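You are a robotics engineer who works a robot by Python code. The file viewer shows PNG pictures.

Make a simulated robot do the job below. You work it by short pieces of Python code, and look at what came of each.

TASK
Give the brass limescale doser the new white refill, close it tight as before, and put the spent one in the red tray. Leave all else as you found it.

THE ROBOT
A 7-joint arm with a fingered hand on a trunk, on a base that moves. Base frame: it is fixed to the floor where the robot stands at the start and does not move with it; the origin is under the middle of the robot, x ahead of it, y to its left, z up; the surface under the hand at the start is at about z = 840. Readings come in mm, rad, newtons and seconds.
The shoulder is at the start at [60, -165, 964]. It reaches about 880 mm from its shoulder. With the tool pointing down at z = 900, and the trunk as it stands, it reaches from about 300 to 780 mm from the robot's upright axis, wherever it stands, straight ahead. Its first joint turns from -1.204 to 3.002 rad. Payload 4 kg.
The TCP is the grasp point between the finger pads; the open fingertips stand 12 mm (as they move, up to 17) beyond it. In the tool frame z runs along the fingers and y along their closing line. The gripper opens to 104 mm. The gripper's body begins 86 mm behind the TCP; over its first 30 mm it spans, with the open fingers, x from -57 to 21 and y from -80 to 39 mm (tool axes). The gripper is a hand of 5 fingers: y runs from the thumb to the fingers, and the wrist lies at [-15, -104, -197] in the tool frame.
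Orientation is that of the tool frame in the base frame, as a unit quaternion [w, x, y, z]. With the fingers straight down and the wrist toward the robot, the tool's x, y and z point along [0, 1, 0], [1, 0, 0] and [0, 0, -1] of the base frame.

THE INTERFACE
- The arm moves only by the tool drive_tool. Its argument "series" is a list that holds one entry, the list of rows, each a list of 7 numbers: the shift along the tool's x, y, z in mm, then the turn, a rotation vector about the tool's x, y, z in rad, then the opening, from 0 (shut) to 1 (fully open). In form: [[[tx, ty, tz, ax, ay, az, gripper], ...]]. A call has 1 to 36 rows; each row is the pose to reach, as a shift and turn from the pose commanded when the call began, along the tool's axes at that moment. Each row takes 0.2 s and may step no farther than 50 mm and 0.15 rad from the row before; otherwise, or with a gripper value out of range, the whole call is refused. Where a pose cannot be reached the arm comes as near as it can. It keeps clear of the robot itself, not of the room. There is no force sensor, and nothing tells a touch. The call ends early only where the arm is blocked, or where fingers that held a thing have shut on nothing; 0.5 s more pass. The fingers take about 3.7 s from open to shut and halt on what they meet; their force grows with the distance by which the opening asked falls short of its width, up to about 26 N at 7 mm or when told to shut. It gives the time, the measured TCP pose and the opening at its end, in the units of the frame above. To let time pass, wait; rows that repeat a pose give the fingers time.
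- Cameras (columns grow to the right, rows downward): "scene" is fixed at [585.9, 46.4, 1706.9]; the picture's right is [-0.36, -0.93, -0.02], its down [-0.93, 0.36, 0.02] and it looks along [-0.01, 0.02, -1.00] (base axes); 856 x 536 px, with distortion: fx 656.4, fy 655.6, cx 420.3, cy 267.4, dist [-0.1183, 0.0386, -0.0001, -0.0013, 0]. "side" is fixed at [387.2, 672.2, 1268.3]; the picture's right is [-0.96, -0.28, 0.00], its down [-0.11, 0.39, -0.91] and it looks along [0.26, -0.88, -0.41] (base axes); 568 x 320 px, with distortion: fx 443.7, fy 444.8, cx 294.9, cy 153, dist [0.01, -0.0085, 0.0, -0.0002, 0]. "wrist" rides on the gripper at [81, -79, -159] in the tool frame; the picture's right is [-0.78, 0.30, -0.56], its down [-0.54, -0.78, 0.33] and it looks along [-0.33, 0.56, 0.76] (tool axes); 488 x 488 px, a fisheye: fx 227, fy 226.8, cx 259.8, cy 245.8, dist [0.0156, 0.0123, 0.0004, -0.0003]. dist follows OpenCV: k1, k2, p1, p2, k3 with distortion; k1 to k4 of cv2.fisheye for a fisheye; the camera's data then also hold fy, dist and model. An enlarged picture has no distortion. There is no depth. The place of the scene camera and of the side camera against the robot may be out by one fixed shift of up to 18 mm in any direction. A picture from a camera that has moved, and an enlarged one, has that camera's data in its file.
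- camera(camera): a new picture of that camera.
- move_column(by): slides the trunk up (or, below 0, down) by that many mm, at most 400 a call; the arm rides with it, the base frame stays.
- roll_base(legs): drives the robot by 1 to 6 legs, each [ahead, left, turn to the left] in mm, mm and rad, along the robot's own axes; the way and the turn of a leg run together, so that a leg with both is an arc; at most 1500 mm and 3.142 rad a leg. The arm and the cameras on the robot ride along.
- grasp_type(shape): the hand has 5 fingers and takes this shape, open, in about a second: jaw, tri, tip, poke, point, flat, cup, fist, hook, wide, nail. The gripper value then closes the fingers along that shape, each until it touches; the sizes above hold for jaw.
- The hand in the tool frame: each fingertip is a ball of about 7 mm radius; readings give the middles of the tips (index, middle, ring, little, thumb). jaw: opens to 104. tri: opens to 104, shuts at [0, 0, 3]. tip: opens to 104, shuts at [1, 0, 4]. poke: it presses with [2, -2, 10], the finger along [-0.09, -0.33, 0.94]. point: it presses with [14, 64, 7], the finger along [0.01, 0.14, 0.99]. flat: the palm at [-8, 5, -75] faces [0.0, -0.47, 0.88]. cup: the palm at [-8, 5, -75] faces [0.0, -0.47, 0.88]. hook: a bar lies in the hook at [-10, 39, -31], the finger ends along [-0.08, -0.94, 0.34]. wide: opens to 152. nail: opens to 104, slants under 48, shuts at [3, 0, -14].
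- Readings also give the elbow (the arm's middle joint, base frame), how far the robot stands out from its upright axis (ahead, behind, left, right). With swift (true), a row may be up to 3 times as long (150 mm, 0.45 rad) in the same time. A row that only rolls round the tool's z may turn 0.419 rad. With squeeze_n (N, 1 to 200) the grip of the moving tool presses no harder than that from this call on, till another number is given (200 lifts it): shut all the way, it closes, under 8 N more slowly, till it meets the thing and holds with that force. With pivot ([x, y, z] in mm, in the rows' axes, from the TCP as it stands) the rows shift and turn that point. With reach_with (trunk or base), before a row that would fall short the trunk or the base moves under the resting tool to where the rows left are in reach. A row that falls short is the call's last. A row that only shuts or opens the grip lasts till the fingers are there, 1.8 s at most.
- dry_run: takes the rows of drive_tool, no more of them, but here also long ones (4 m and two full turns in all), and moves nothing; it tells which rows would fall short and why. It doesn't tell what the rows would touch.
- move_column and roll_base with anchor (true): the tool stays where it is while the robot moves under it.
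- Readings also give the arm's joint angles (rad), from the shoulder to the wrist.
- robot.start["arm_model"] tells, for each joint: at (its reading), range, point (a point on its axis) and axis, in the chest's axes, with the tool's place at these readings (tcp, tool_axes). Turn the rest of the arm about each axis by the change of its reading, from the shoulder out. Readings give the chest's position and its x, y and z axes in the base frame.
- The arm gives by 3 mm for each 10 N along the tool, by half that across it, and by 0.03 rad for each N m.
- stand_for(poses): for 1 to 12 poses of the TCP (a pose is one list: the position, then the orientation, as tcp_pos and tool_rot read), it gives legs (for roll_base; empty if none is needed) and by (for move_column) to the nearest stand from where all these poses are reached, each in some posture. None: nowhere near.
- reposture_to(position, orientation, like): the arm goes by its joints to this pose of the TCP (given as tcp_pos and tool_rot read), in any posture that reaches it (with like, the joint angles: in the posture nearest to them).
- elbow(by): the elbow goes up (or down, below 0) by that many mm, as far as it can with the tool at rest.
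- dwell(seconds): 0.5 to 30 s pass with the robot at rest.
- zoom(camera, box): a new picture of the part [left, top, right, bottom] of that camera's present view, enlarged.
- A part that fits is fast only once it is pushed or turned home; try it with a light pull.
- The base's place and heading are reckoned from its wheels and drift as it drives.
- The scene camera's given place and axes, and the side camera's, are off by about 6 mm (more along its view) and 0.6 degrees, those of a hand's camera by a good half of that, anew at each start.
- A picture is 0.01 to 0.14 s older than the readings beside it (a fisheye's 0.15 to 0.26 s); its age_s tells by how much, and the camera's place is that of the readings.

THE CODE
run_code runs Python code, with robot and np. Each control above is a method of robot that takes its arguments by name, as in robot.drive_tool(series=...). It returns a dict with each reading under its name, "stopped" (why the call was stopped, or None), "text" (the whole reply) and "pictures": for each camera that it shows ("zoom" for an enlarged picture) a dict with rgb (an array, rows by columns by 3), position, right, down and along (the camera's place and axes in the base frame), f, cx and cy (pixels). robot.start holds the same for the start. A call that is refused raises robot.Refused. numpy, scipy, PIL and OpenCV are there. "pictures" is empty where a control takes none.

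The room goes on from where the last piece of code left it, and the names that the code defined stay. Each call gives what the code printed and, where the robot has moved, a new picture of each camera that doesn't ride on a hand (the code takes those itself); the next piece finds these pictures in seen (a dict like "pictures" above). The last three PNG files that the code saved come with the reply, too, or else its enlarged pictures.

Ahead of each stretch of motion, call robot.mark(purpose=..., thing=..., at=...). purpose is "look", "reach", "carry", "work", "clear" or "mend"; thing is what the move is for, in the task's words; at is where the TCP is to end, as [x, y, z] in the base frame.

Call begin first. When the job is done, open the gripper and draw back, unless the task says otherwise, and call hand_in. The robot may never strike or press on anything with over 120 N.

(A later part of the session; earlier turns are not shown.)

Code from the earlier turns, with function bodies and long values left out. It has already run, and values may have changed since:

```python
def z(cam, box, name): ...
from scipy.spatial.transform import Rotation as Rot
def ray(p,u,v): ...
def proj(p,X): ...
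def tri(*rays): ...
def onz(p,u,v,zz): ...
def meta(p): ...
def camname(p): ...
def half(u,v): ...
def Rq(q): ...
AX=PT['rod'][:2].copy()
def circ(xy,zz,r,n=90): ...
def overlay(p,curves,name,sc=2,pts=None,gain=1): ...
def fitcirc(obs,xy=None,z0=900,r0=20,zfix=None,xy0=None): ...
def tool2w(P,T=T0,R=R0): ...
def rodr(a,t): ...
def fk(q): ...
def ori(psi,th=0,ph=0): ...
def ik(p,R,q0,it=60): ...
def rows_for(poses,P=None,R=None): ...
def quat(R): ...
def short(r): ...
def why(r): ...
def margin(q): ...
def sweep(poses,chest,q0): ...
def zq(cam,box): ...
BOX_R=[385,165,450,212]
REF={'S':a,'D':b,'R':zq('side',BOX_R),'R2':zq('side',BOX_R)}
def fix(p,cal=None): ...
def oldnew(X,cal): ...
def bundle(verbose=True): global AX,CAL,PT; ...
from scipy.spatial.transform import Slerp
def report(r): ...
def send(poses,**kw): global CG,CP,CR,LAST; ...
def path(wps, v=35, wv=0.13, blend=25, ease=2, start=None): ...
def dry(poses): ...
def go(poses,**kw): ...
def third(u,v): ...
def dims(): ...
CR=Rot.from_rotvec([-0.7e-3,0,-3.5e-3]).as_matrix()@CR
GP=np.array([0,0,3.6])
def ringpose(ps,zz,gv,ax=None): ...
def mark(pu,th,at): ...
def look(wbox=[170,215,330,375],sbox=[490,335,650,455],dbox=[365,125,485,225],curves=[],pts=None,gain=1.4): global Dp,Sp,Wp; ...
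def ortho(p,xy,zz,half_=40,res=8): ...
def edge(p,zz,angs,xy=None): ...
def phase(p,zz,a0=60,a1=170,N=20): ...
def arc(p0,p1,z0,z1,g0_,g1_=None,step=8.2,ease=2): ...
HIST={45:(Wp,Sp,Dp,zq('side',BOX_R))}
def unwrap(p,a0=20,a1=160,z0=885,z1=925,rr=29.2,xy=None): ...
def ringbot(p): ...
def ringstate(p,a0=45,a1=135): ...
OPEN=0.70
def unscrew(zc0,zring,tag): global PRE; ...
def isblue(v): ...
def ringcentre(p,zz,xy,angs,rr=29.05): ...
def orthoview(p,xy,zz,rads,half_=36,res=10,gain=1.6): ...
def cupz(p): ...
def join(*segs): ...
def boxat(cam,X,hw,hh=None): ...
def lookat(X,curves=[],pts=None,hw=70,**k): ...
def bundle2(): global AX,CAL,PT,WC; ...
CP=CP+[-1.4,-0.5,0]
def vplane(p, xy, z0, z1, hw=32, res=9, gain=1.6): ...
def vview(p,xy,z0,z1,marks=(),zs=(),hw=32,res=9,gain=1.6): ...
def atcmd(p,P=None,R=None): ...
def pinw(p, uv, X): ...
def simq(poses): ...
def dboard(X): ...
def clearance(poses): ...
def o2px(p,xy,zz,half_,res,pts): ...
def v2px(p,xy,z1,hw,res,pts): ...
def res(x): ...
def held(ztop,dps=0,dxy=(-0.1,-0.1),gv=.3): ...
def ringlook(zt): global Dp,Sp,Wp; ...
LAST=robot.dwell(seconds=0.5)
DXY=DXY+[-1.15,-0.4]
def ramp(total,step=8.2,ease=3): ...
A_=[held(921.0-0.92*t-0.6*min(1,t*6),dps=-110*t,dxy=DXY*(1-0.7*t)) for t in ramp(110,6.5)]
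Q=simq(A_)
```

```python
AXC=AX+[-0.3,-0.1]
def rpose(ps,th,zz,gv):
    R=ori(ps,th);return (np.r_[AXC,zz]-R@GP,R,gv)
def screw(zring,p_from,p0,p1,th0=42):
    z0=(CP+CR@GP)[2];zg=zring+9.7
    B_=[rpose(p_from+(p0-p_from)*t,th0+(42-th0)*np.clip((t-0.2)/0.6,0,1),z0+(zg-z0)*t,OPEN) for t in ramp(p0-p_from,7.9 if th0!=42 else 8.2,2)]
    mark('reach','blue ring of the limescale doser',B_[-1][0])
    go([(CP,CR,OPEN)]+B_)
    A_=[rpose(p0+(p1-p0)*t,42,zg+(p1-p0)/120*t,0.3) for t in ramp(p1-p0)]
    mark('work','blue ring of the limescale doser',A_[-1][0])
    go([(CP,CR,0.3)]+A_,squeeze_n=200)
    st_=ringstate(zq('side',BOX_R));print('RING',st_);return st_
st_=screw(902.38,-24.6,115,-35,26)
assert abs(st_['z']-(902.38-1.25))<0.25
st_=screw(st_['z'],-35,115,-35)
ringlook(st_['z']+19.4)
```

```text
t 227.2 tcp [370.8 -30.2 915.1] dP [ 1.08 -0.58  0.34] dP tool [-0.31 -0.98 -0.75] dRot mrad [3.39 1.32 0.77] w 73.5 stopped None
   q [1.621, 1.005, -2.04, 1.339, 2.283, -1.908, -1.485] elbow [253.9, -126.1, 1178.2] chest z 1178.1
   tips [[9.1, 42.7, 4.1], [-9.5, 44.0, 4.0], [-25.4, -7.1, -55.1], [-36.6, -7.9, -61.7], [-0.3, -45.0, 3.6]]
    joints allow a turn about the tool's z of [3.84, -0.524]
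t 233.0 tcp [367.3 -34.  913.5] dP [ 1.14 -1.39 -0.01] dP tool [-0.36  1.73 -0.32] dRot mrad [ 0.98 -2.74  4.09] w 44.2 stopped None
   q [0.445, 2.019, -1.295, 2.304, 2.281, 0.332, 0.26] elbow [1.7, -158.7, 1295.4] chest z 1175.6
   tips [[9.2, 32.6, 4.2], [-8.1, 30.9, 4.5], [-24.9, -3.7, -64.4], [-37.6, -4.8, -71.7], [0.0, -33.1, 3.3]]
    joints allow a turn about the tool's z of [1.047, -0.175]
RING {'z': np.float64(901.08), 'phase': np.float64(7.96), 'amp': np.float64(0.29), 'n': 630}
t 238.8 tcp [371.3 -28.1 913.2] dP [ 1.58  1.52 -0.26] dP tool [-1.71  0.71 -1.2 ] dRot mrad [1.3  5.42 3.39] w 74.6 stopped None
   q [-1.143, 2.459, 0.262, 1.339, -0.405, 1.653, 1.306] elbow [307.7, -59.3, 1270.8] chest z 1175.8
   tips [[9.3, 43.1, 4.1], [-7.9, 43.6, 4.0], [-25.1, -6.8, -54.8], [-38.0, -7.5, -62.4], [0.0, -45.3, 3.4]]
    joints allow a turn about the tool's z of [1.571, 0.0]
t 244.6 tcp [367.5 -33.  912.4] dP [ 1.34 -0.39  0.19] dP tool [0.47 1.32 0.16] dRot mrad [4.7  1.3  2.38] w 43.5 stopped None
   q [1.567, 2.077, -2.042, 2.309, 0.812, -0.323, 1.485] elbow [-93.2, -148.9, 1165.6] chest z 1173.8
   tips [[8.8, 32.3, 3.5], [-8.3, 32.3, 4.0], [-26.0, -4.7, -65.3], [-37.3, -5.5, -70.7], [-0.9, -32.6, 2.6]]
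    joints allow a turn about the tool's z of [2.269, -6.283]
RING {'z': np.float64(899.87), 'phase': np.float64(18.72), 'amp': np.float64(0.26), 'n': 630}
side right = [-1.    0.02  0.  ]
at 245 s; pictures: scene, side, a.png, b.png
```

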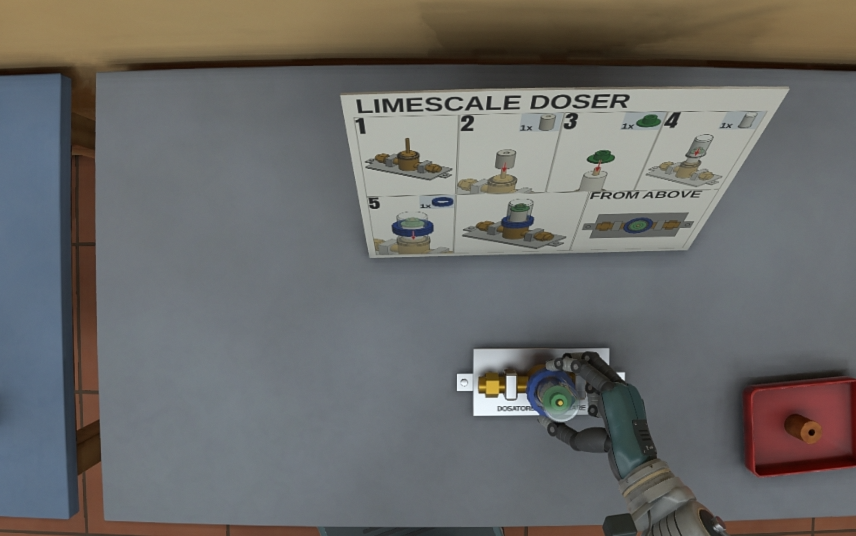

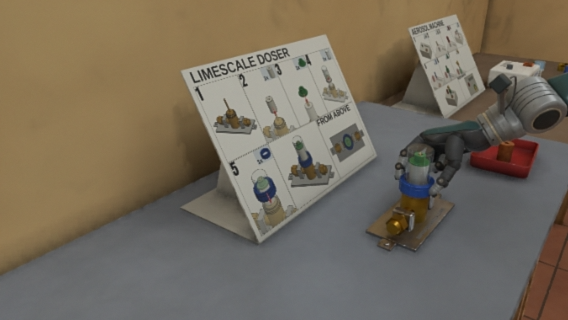

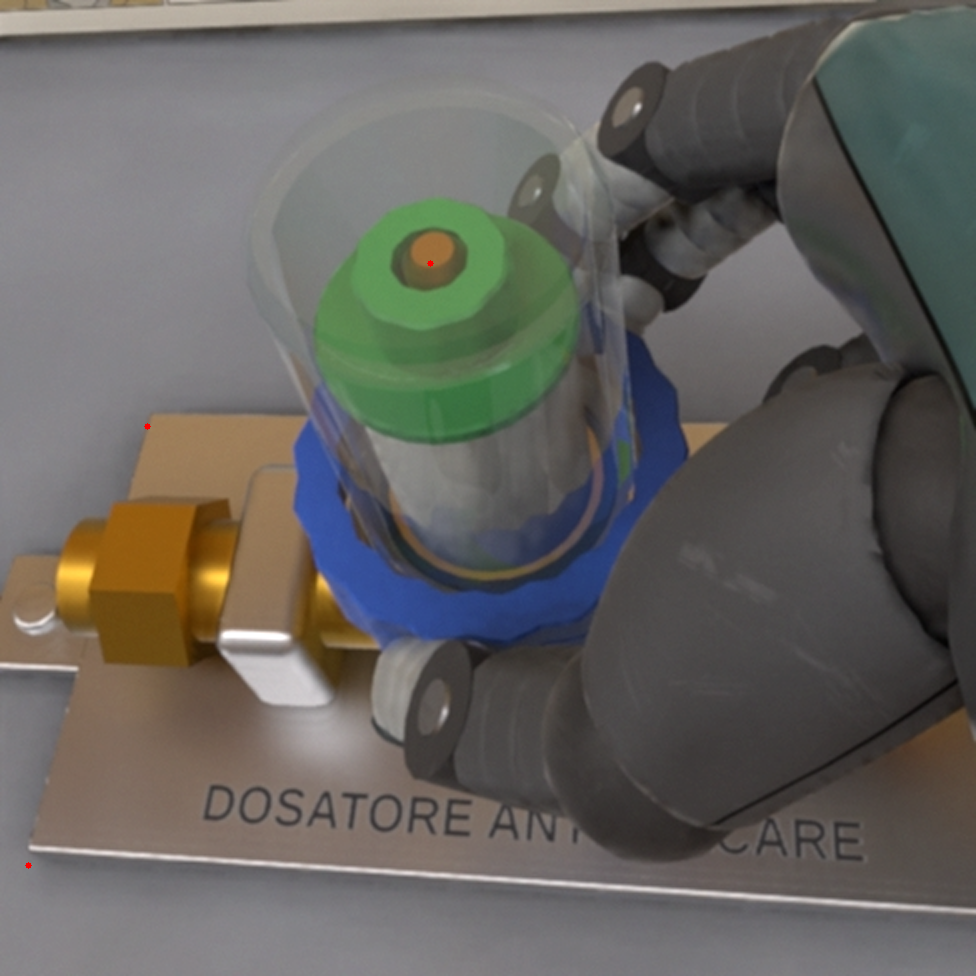

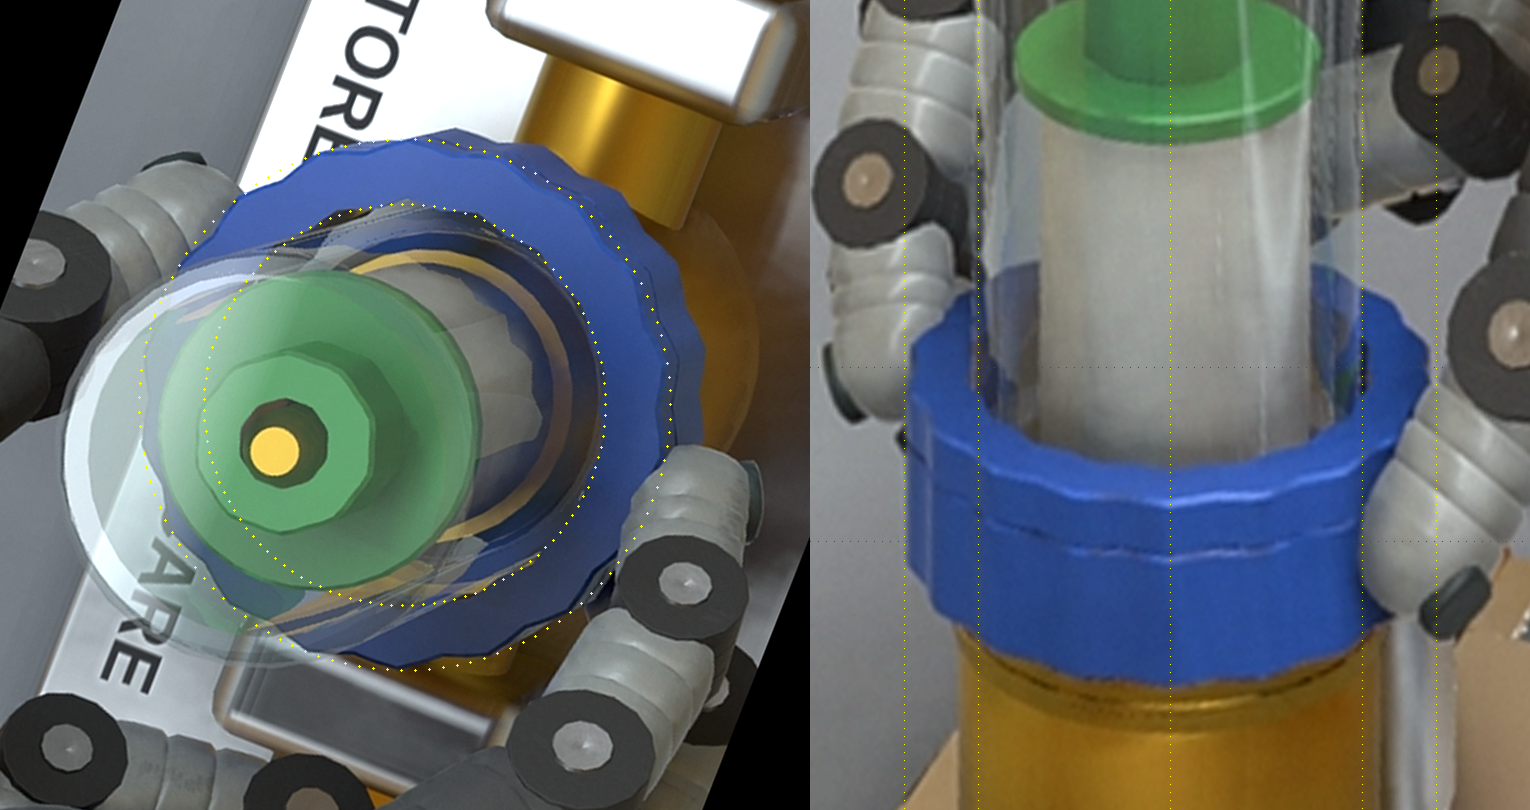

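```python
for th in (42,36,33,31):
    L_=[rpose(-35+143*t,42+(th-42)*np.clip(t/0.25,0,1),909,OPEN) for t in ramp(143,6,2)]
    for k_ in range(3):
        L_+=[rpose(108-140*t,th,908,.3) for t in ramp(140)]+[rpose(-32+140*t,th,908,.3) for t in ramp(140,8.2,2)]
    Q=simq(L_);print(th,Q.min(0),Q.max(0),np.abs(np.diff(Q,axis=0)).max())
```

```text
42 [-1.14  1.98 -1.99  1.28 -0.29 -0.26  1.1 ] [1.48 2.47 0.19 2.28 1.29 1.63 1.89] 0.6760886555154288
36 [-1.05  1.98 -1.99  1.36 -0.19 -0.36  1.1 ] [1.49 2.55 0.05 2.31 1.29 1.53 1.69] 0.841270272361174
33 [-1.02  1.98 -1.99  1.4  -0.14 -0.41  1.03] [ 1.49  2.57 -0.01  2.33  1.34  1.48  1.61] 0.8404297613835522
31 [-0.99  1.97 -1.99  1.43 -0.12 -0.44  0.89] [ 1.49  2.57 -0.05  2.34  1.43  1.45  1.64] 0.6760641600211595
at 245 s; pictures: none, as the robot has not moved
```

```python
def simq2(poses):
    q=np.array(LAST['joint angles']);ch=np.array(LAST['chest position']);CA=np.array(LAST['chest axes']);out=[];pp,RR=CP,CR
    for p,R,_ in poses:
        sl=Slerp([0,1],Rot.from_matrix([RR,R]))
        for t in (0.34,0.67,1): q,e=ik(CA@(pp+(p-pp)*t-ch),CA@sl(t).as_matrix(),q,3)
        out.append(q);pp,RR=p,R
    return np.array(out)
for th in (33,30,28):
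    L_=[rpose(-35+3*t*t,42+(th-42)*t,910,OPEN) for t in (0.25,0.65,1)]+[rpose(-32+137*t,th,909,OPEN) for t in ramp(137,8.2,2)]
    n0=len(L_)
    for k_ in range(4):
        L_+=[rpose(105-140*t,th,908,.3) for t in ramp(140)]+[rpose(-35+140*t,th,908,.3) for t in ramp(140,8.2,2)]
    Q=simq2(L_);print(th,Q[:n0,5],'\n  ',Q.min(0),Q.max(0),np.abs(np.diff(Q,axis=0)).max())
```

```text
33 [-0.37 -0.43 -0.47 -0.42 -0.33 -0.29 -0.42 -0.56 -0.69 -0.81 -0.93 -1.04 -1.15 -1.25 -1.35 -1.44 -1.53 -1.61 -1.68 -1.75 -1.78 -1.8 ] 
   [ 0.78  1.15 -2.02  1.4   0.67 -1.84 -1.42] [ 1.56  2.07 -1.4   2.36  2.44 -0.11  1.63] 0.8336170111933778
30 [-0.39 -0.48 -0.55 -0.5  -0.42 -0.35 -0.43 -0.55 -0.67 -0.79 -0.9  -1.01 -1.12 -1.22 -1.32 -1.41 -1.5  -1.58 -1.65 -1.71 -1.76 -1.77] 
   [ 0.63  1.18 -2.01  1.44  0.63 -1.84 -1.44] [ 1.56  2.06 -1.26  2.37  2.4  -0.11  1.7 ] 0.8345625427929421
28 [-0.4  -0.51 -0.6  -0.55 -0.48 -0.4  -0.44 -0.55 -0.66 -0.77 -0.88 -0.99 -1.1  -1.2  -1.29 -1.38 -1.47 -1.55 -1.63 -1.69 -1.73 -1.75] 
   [ 0.69  1.21 -2.01  1.46  0.63 -1.83 -1.45] [ 1.56  2.06 -1.28  2.38  2.38 -0.18  1.7 ] 0.7259494980296943
at 245 s; pictures: none, as the robot has not moved
```

```python
TH2=33
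def screw2(zring,p_from,p0,p1,first=False):
    z0=(CP+CR@GP)[2];zg=zring+10.0
    pre=[rpose(-35+3*t*t,42+(TH2-1-42)*t,z0,OPEN) for t in (0.25,0.65,1)] if first else []
    B_=pre+[rpose(p_from+(p0-p_from)*t,TH2-(1-t if first else 0),z0+(zg-z0)*t,OPEN) for t in ramp(p0-p_from,8.2,4 if first else 2)]
    A_=[rpose(p0+(p1-p0)*t,TH2,zg+(p1-p0)/120*t,0.3) for t in ramp(p1-p0)]
    Q=simq2(B_+A_);assert Q[:,5].max()<-0.2 and Q[:,5].min()>-1.98,(Q[:,5].max(),Q[:,5].min())
    mark('reach','blue ring of the limescale doser',B_[-1][0])
    go([(CP,CR,OPEN)]+B_)
    mark('work','blue ring of the limescale doser',A_[-1][0])
    go([(CP,CR,0.3)]+A_)
    st_=ringstate(zq('side',BOX_R));print('RING',st_);return st_
z_=st_['z'];st_=screw2(z_,-32,112,-12,True)
assert abs(st_['z']-(z_-1.03))<0.2
z_=st_['z'];st_=screw2(z_,-12,112,-12)
ringlook(st_['z']+19.4)
```

```text
t 251.2 tcp [371.  -29.1 913. ] dP [1.64 0.8  0.11] dP tool [-1.47  0.13 -1.09] dRot mrad [4.62 1.41 0.8 ] w 74.1 stopped None
   q [1.532, 1.126, -1.833, 1.431, 2.215, -1.845, -1.473] elbow [220.6, -143.5, 1166.5] chest z 1176.9
   tips [[8.8, 44.0, 4.3], [-9.4, 43.9, 3.4], [-24.9, -6.4, -55.5], [-34.9, -8.2, -62.8], [-0.5, -44.4, 3.1]]
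    joints allow a turn about the tool's z of [4.363, -1.047]
t 256.2 tcp [368.  -33.6 912.6] dP [ 0.87 -1.04  0.74] dP tool [-0.3   1.07 -1.08] dRot mrad [-3.95 -3.99 -0.25] w 44.1 stopped None
   q [1.204, 1.948, -1.682, 2.155, 1.888, -0.319, 0.243] elbow [-44.1, -168.8, 1215.2] chest z 1176.9
   tips [[8.6, 31.4, 3.8], [-10.9, 31.3, 2.8], [-24.9, -4.6, -65.1], [-35.9, -5.3, -71.4], [-0.6, -32.9, 3.2]]
    joints allow a turn about the tool's z of [0.0, 0.0]
RING {'z': np.float64(898.85), 'phase': np.float64(15.51), 'amp': np.float64(0.29), 'n': 630}
t 261.3 tcp [370.3 -30.  913.3] dP [ 0.94 -0.1   1.43] dP tool [ 0.08 -0.44 -1.66] dRot mrad [6.13 3.66 0.14] w 73.0 stopped None
   q [1.531, 1.126, -1.831, 1.428, 2.217, -1.85, -1.475] elbow [217.2, -144.2, 1164.9] chest z 1175.4
   tips [[10.0, 44.1, 3.9], [-8.9, 43.3, 3.9], [-24.8, -6.5, -56.0], [-36.3, -8.6, -61.4], [-0.2, -43.3, 2.3]]
    joints allow a turn about the tool's z of [4.363, -1.047]
t 266.4 tcp [368.2 -33.3 912. ] dP [ 1.07 -0.74  1.16] dP tool [ 0.21  1.2  -1.25] dRot mrad [-1.06 -2.38  3.33] w 44.1 stopped None
   q [1.213, 1.946, -1.689, 2.154, 1.883, -0.326, 0.25] elbow [-42.9, -168.5, 1211.6] chest z 1177.9
   tips [[9.1, 31.7, 3.8], [-9.2, 31.3, 3.9], [-25.5, -5.6, -66.3], [-37.0, -5.1, -71.4], [-0.2, -32.3, 3.2]]
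    joints allow a turn about the tool's z of [0.0, 0.0]
RING {'z': np.float64(897.78), 'phase': np.float64(10.91), 'amp': np.float64(0.27), 'n': 630}
side right = [-1.    0.02  0.  ]
at 266 s; pictures: scene, side, a.png, b.png
```

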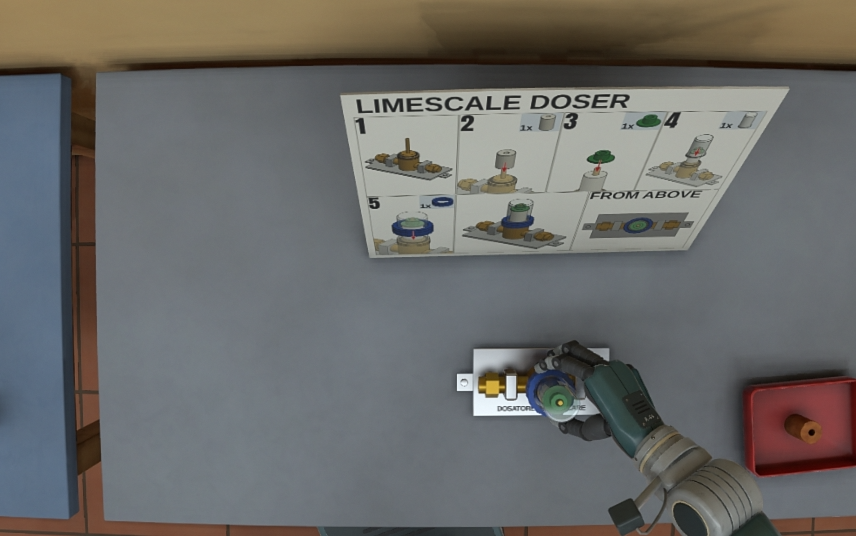

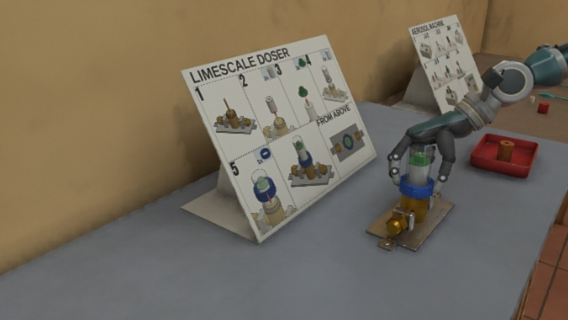

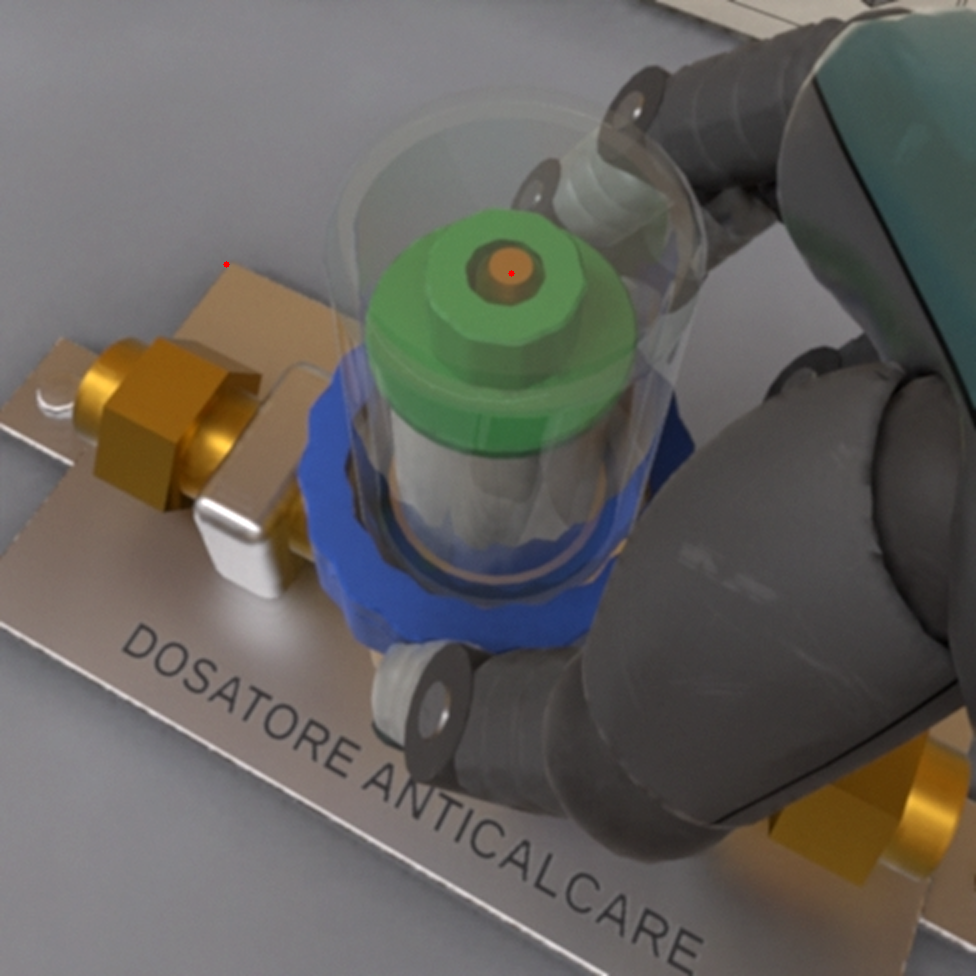

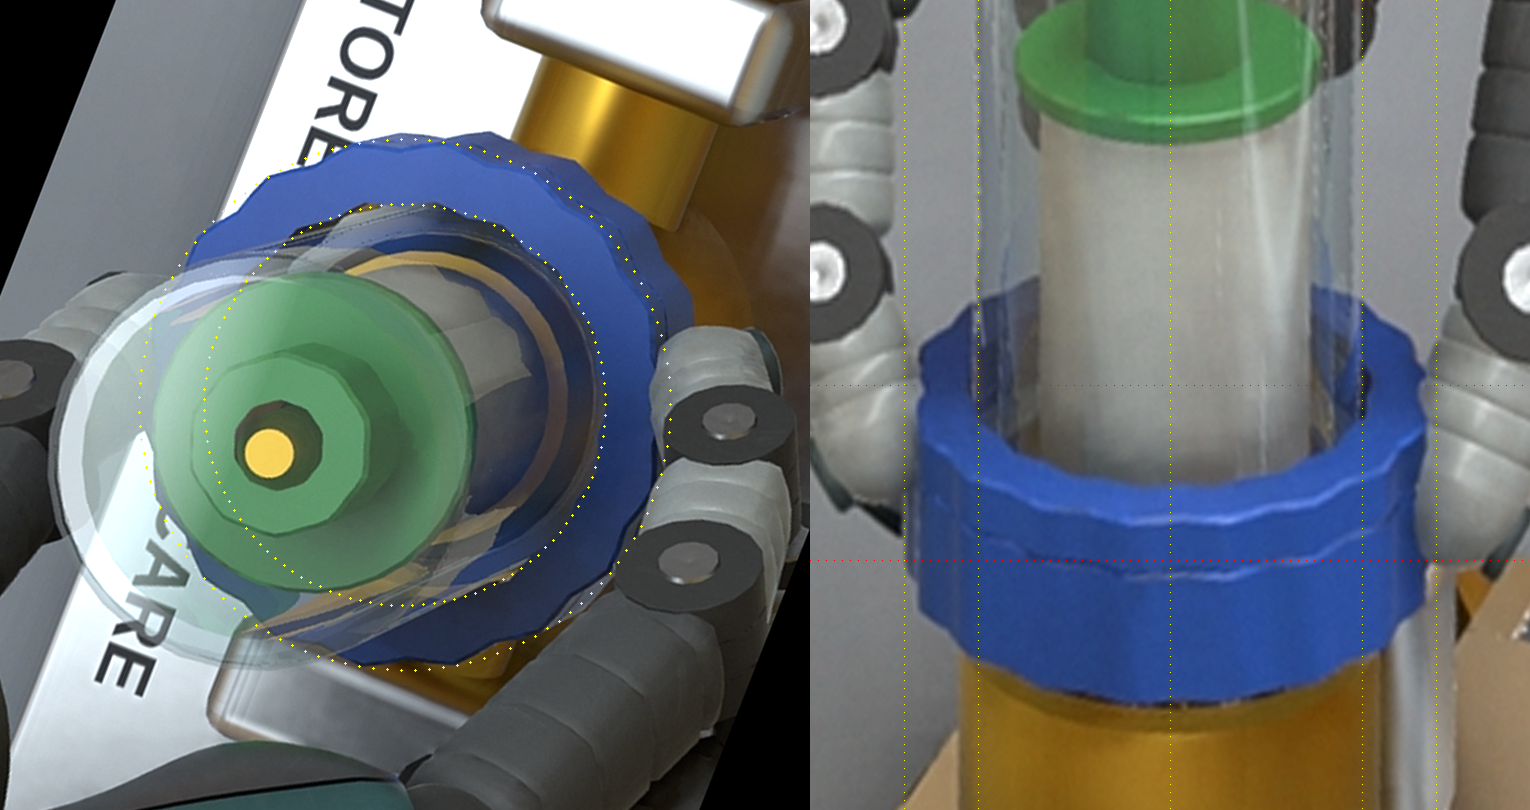

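```python
AXC=AX+[-0.7,0.1]
for i in range(3):
    z_=st_['z'];st_=screw2(z_-0.4,-12,112,-12)
    assert abs(st_['z']-(z_-1.03))<0.2
ringlook(st_['z']+19.4)
```

```text
t 271.5 tcp [369.5 -28.9 910.6] dP [0.54 0.8  0.2 ] dP tool [-0.57  0.54 -0.61] dRot mrad [7.42 0.   2.24] w 75.1 stopped None
   q [1.527, 1.127, -1.829, 1.431, 2.213, -1.845, -1.478] elbow [218.9, -147.1, 1162.1] chest z 1175.7
   tips [[9.0, 44.4, 4.4], [-8.5, 43.9, 3.8], [-24.5, -6.7, -54.5], [-37.2, -8.1, -62.2], [-1.6, -44.8, 2.9]]
    joints allow a turn about the tool's z of [4.363, -1.222]
t 276.4 tcp [369.8 -30.8 909.1] dP [ 3.07  1.56 -0.27] dP tool [1.67 2.68 1.4 ] dRot mrad [ 4.33 -6.88  6.6 ] w 43.5 stopped None
   q [1.203, 1.948, -1.682, 2.154, 1.918, -0.319, 0.216] elbow [-43.6, -166.6, 1206.5] chest z 1176.0
   tips [[9.0, 31.2, 3.9], [-9.5, 31.5, 4.1], [-24.6, -4.1, -65.8], [-36.3, -5.6, -71.2], [-1.2, -33.9, 3.1]]
    joints allow a turn about the tool's z of [0.0, 0.0]
RING {'z': np.float64(896.8), 'phase': np.float64(7.52), 'amp': np.float64(0.29), 'n': 630}
t 281.6 tcp [369.5 -28.7 908.2] dP [ 0.54  1.   -1.22] dP tool [-1.4   0.73  0.54] dRot mrad [3.29 1.15 3.24] w 72.3 stopped None
   q [1.529, 1.124, -1.836, 1.431, 2.213, -1.84, -1.478] elbow [220.5, -147.7, 1163.2] chest z 1176.3
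   tips [[8.6, 43.1, 4.0], [-9.1, 44.3, 3.5], [-24.7, -7.1, -57.0], [-37.2, -7.5, -62.0], [0.4, -43.4, 3.4]]
    joints allow a turn about the tool's z of [4.363, -1.222]
t 286.6 tcp [368.6 -31.6 908.9] dP [1.87 0.76 0.51] dP tool [1.23 1.67 0.18] dRot mrad [0.8  2.32 1.87] w 43.4 stopped None
   q [1.192, 1.941, -1.679, 2.152, 1.887, -0.318, 0.248] elbow [-40.9, -164.4, 1213.0] chest z 1175.9
   tips [[9.4, 30.8, 3.9], [-9.0, 31.5, 4.6], [-25.0, -4.8, -65.1], [-37.7, -6.6, -69.8], [-1.3, -32.3, 2.7]]
    joints allow a turn about the tool's z of [0.0, 0.0]
RING {'z': np.float64(895.79), 'phase': np.float64(4.74), 'amp': np.float64(0.29), 'n': 630}
t 291.6 tcp [368.2 -28.9 908.1] dP [-0.76  0.8  -0.31] dP tool [0.17 1.03 0.48] dRot mrad [5.17 1.52 2.69] w 74.5 stopped None
   q [1.557, 1.121, -1.876, 1.431, 2.225, -1.829, -1.487] elbow [222.1, -147.1, 1169.1] chest z 1175.5
   tips [[8.1, 44.1, 5.0], [-8.7, 43.7, 4.0], [-24.6, -6.9, -55.0], [-37.1, -8.3, -61.6], [0.0, -45.2, 2.4]]
    joints allow a turn about the tool's z of [4.363, -1.222]
t 296.6 tcp [369.4 -31.4 908.3] dP [2.67 0.96 0.92] dP tool [1.75 2.41 0.04] dRot mrad [ 3.37 -3.   -1.13] w 43.3 stopped None
   q [1.213, 1.944, -1.698, 2.15, 1.894, -0.318, 0.239] elbow [-43.7, -168.2, 1208.0] chest z 1174.3
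   tips [[9.0, 30.7, 4.4], [-7.8, 31.2, 4.2], [-26.2, -3.8, -66.0], [-37.3, -4.8, -70.0], [1.4, -33.6, 2.6]]
    joints allow a turn about the tool's z of [0.0, 0.0]
RING {'z': np.float64(894.79), 'phase': np.float64(1.53), 'amp': np.float64(0.26), 'n': 630}
side right = [-1.    0.02  0.  ]
at 297 s; pictures: scene, side, a.png, b.png
```

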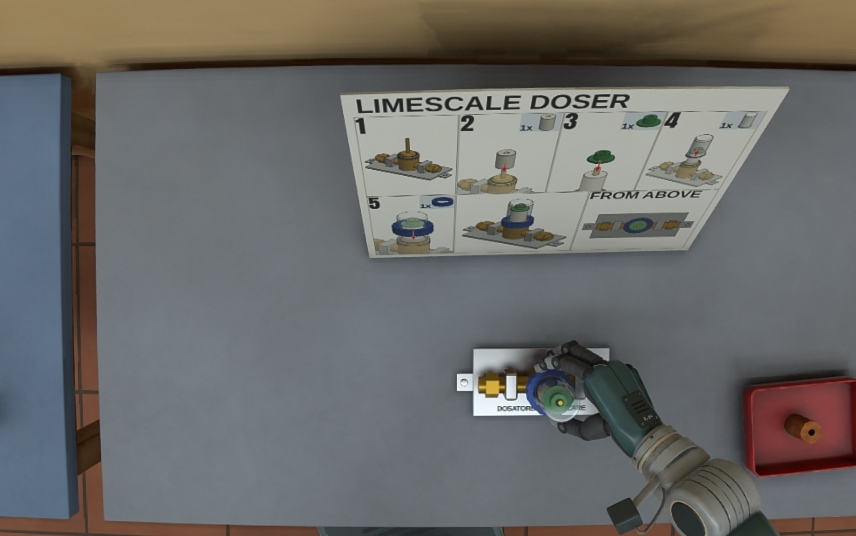

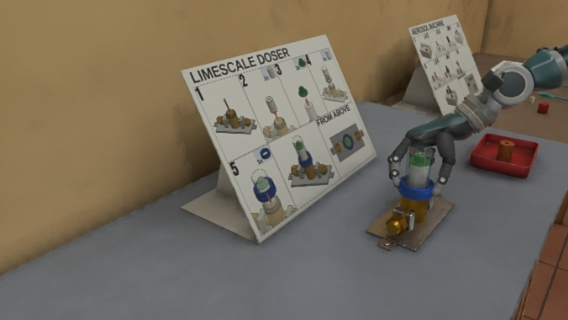

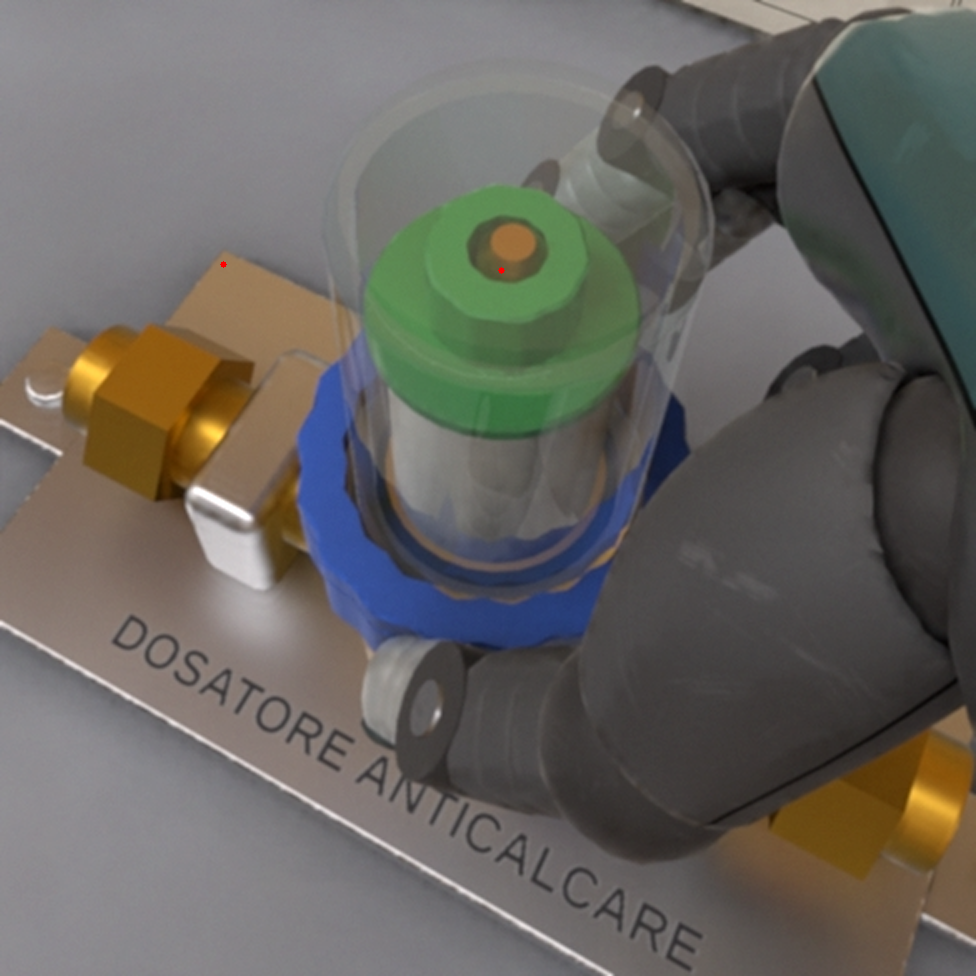

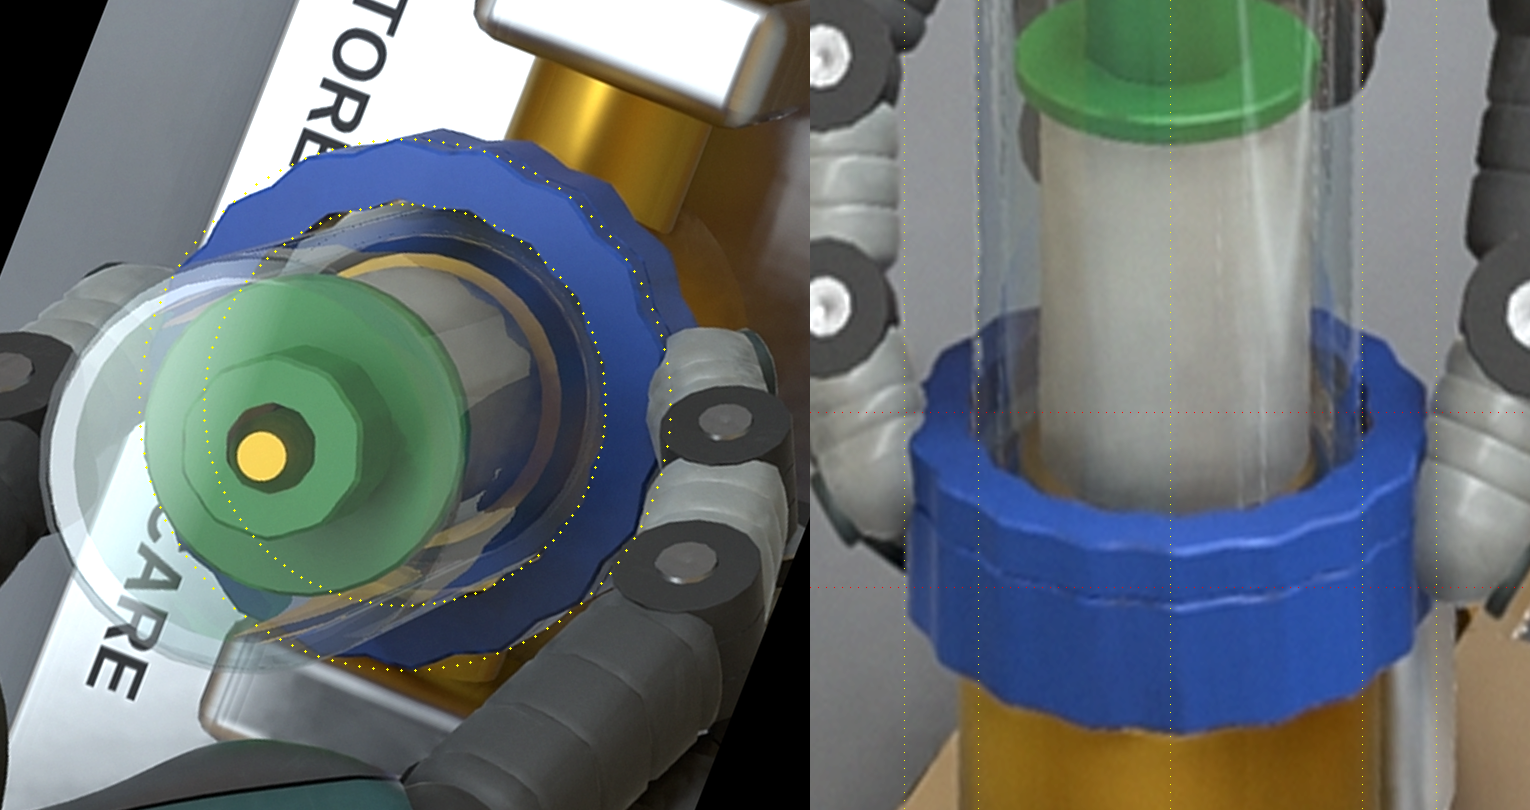

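```python
z0=(CP+CR@GP)[2];zg=904.0
B_=[rpose(-12+93.5*t,TH2,z0+(zg-z0)*t,OPEN) for t in ramp(93.5,8.2,2)]
mark('reach','blue ring of the limescale doser',B_[-1][0])
go([(CP,CR,OPEN)]+B_)
A_=[rpose(81.5-63*t,TH2,zg-0.5*t,0.25) for t in ramp(63,6,4)]
mark('work','blue ring of the limescale doser',A_[-1][0])
go([(CP,CR,0.25)]+A_);PSI=18.5
print('RING',ringstate(zq('side',BOX_R),60,135),'ref',ringstate(REF['R'],60,135));ringlook(913.7)
```

```text
t 300.9 tcp [369.6 -30.8 906.5] dP [ 0.52 -0.07 -0.52] dP tool [-0.73  0.01  0.15] dRot mrad [-1.29  1.67  2.62] w 74.2 stopped None
   q [1.515, 1.293, -1.831, 1.443, 2.367, -1.602, -1.204] elbow [169.7, -167.6, 1167.3] chest z 1177.0
   tips [[9.1, 44.2, 3.8], [-8.8, 44.0, 3.8], [-24.3, -6.3, -55.7], [-37.5, -9.9, -62.2], [0.4, -43.9, 2.9]]
    joints allow a turn about the tool's z of [4.014, -1.222]
t 305.1 tcp [369.4 -30.2 907.1] dP [1.64 2.1  0.58] dP tool [1.55 2.22 0.31] dRot mrad [-2.18  2.16  3.86] w 43.9 stopped None
   q [1.405, 1.77, -1.772, 1.866, 2.372, -0.81, -0.534] elbow [8.8, -182.7, 1179.3] chest z 1176.6
   tips [[9.0, 30.0, 4.1], [-8.9, 31.0, 4.5], [-25.4, -4.4, -65.8], [-37.5, -4.4, -71.1], [-1.6, -34.0, 2.9]]
    joints allow a turn about the tool's z of [3.142, -2.618]
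RING {'z': np.float64(894.28), 'phase': np.float64(0.74), 'amp': np.float64(0.29), 'n': 525} ref {'z': np.float64(894.26), 'phase': np.float64(8.55), 'amp': np.float64(0.27), 'n': 525}
side right = [-1.    0.02  0.  ]
at 305 s; pictures: scene, side, a.png, b.png
```

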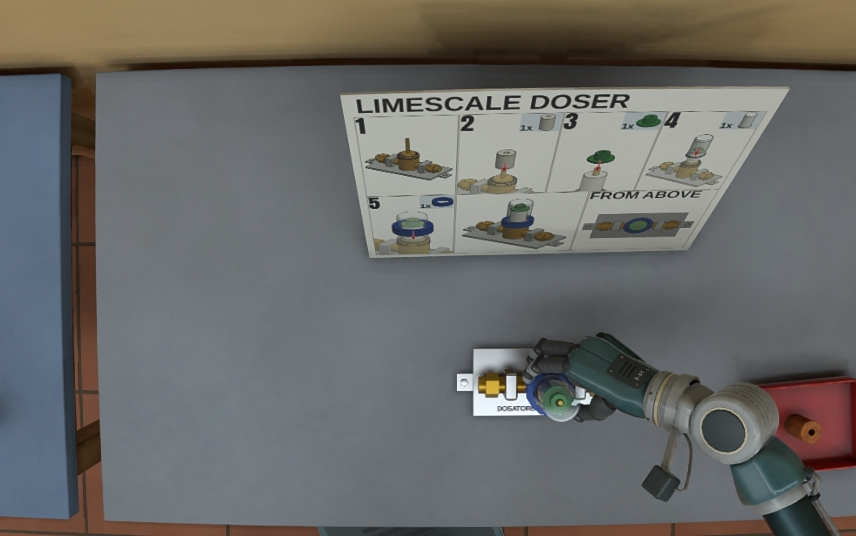

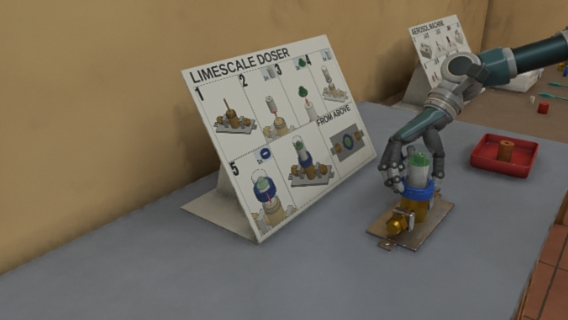

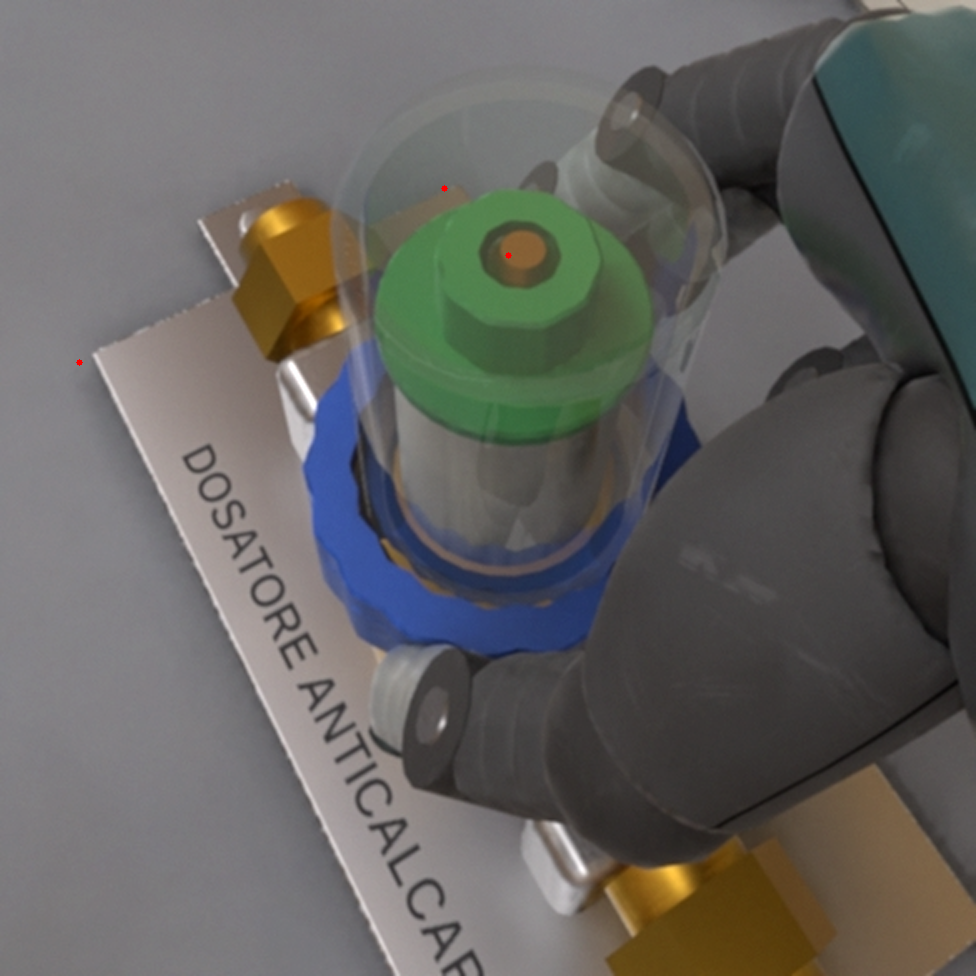

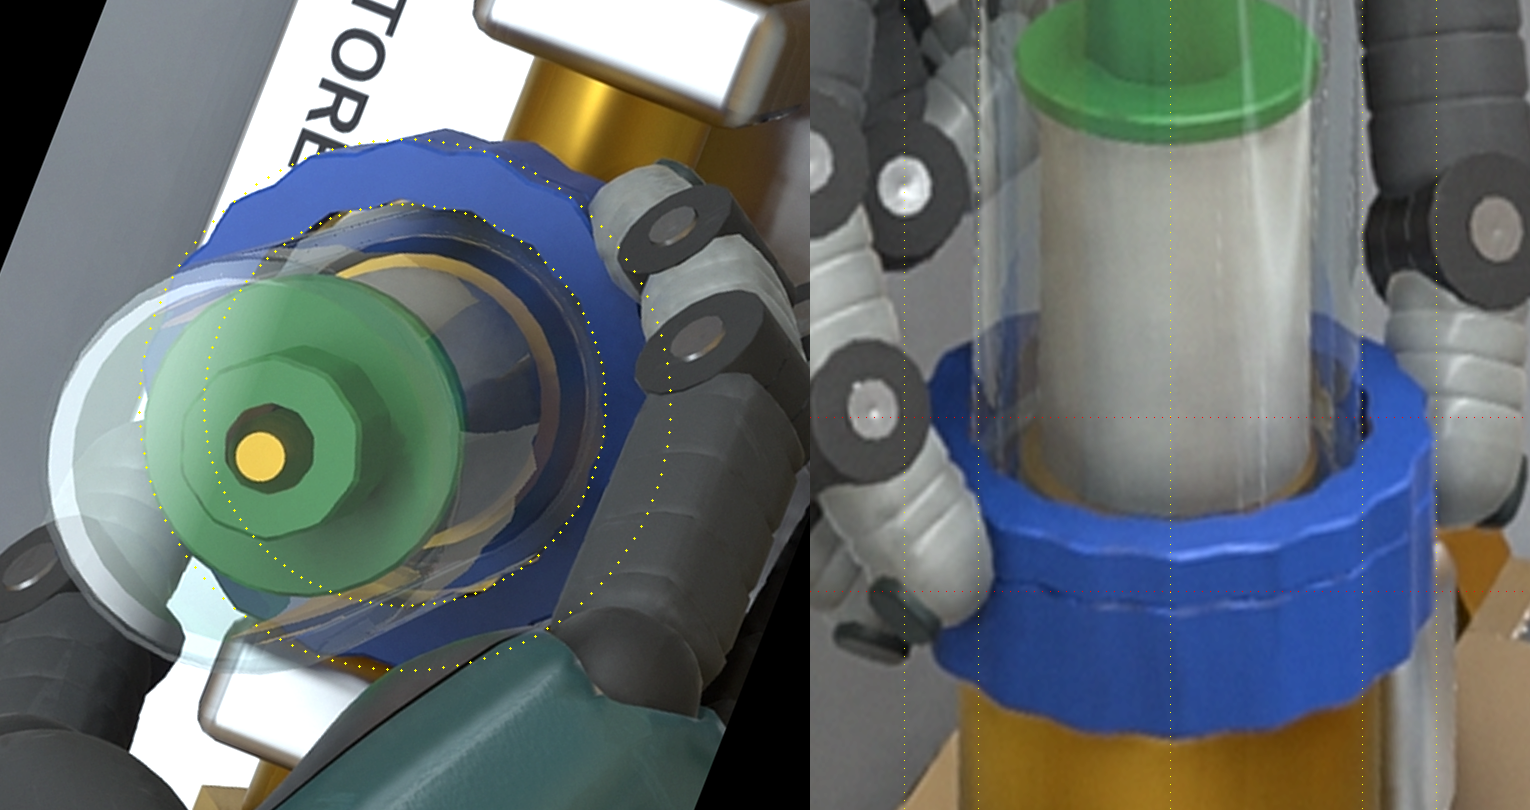

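```python
A_=[rpose(PSI-12*t,TH2,903.4,0.25) for t in ramp(12,2.5,2)]
mark('work','blue ring of the limescale doser',A_[-1][0])
go(A_);PSI-=12
print('RING',ringstate(zq('side',BOX_R),60,135),'ref',ringstate(REF['R'],60,135));ringlook(913.7)
```

```text
t 306.7 tcp [369.2 -30.5 906.9] dP [1.84 1.89 0.48] dP tool [1.66 2.04 0.5 ] dRot mrad [ 2.91  1.83 15.42] w 43.5 stopped None
   q [1.354, 1.843, -1.756, 1.967, 2.299, -0.63, -0.354] elbow [-16.2, -177.7, 1189.7] chest z 1176.6
   tips [[9.0, 30.0, 4.1], [-8.9, 31.0, 4.5], [-25.4, -4.4, -65.8], [-37.5, -4.4, -71.1], [-1.6, -34.0, 2.9]]
    joints allow a turn about the tool's z of [2.967, -1.047]
RING {'z': np.float64(894.2), 'phase': np.float64(9.75), 'amp': np.float64(0.27), 'n': 525} ref {'z': np.float64(894.26), 'phase': np.float64(8.55), 'amp': np.float64(0.27), 'n': 525}
side right = [-1.    0.02  0.  ]
at 307 s; pictures: scene, side, a.png, b.png
```

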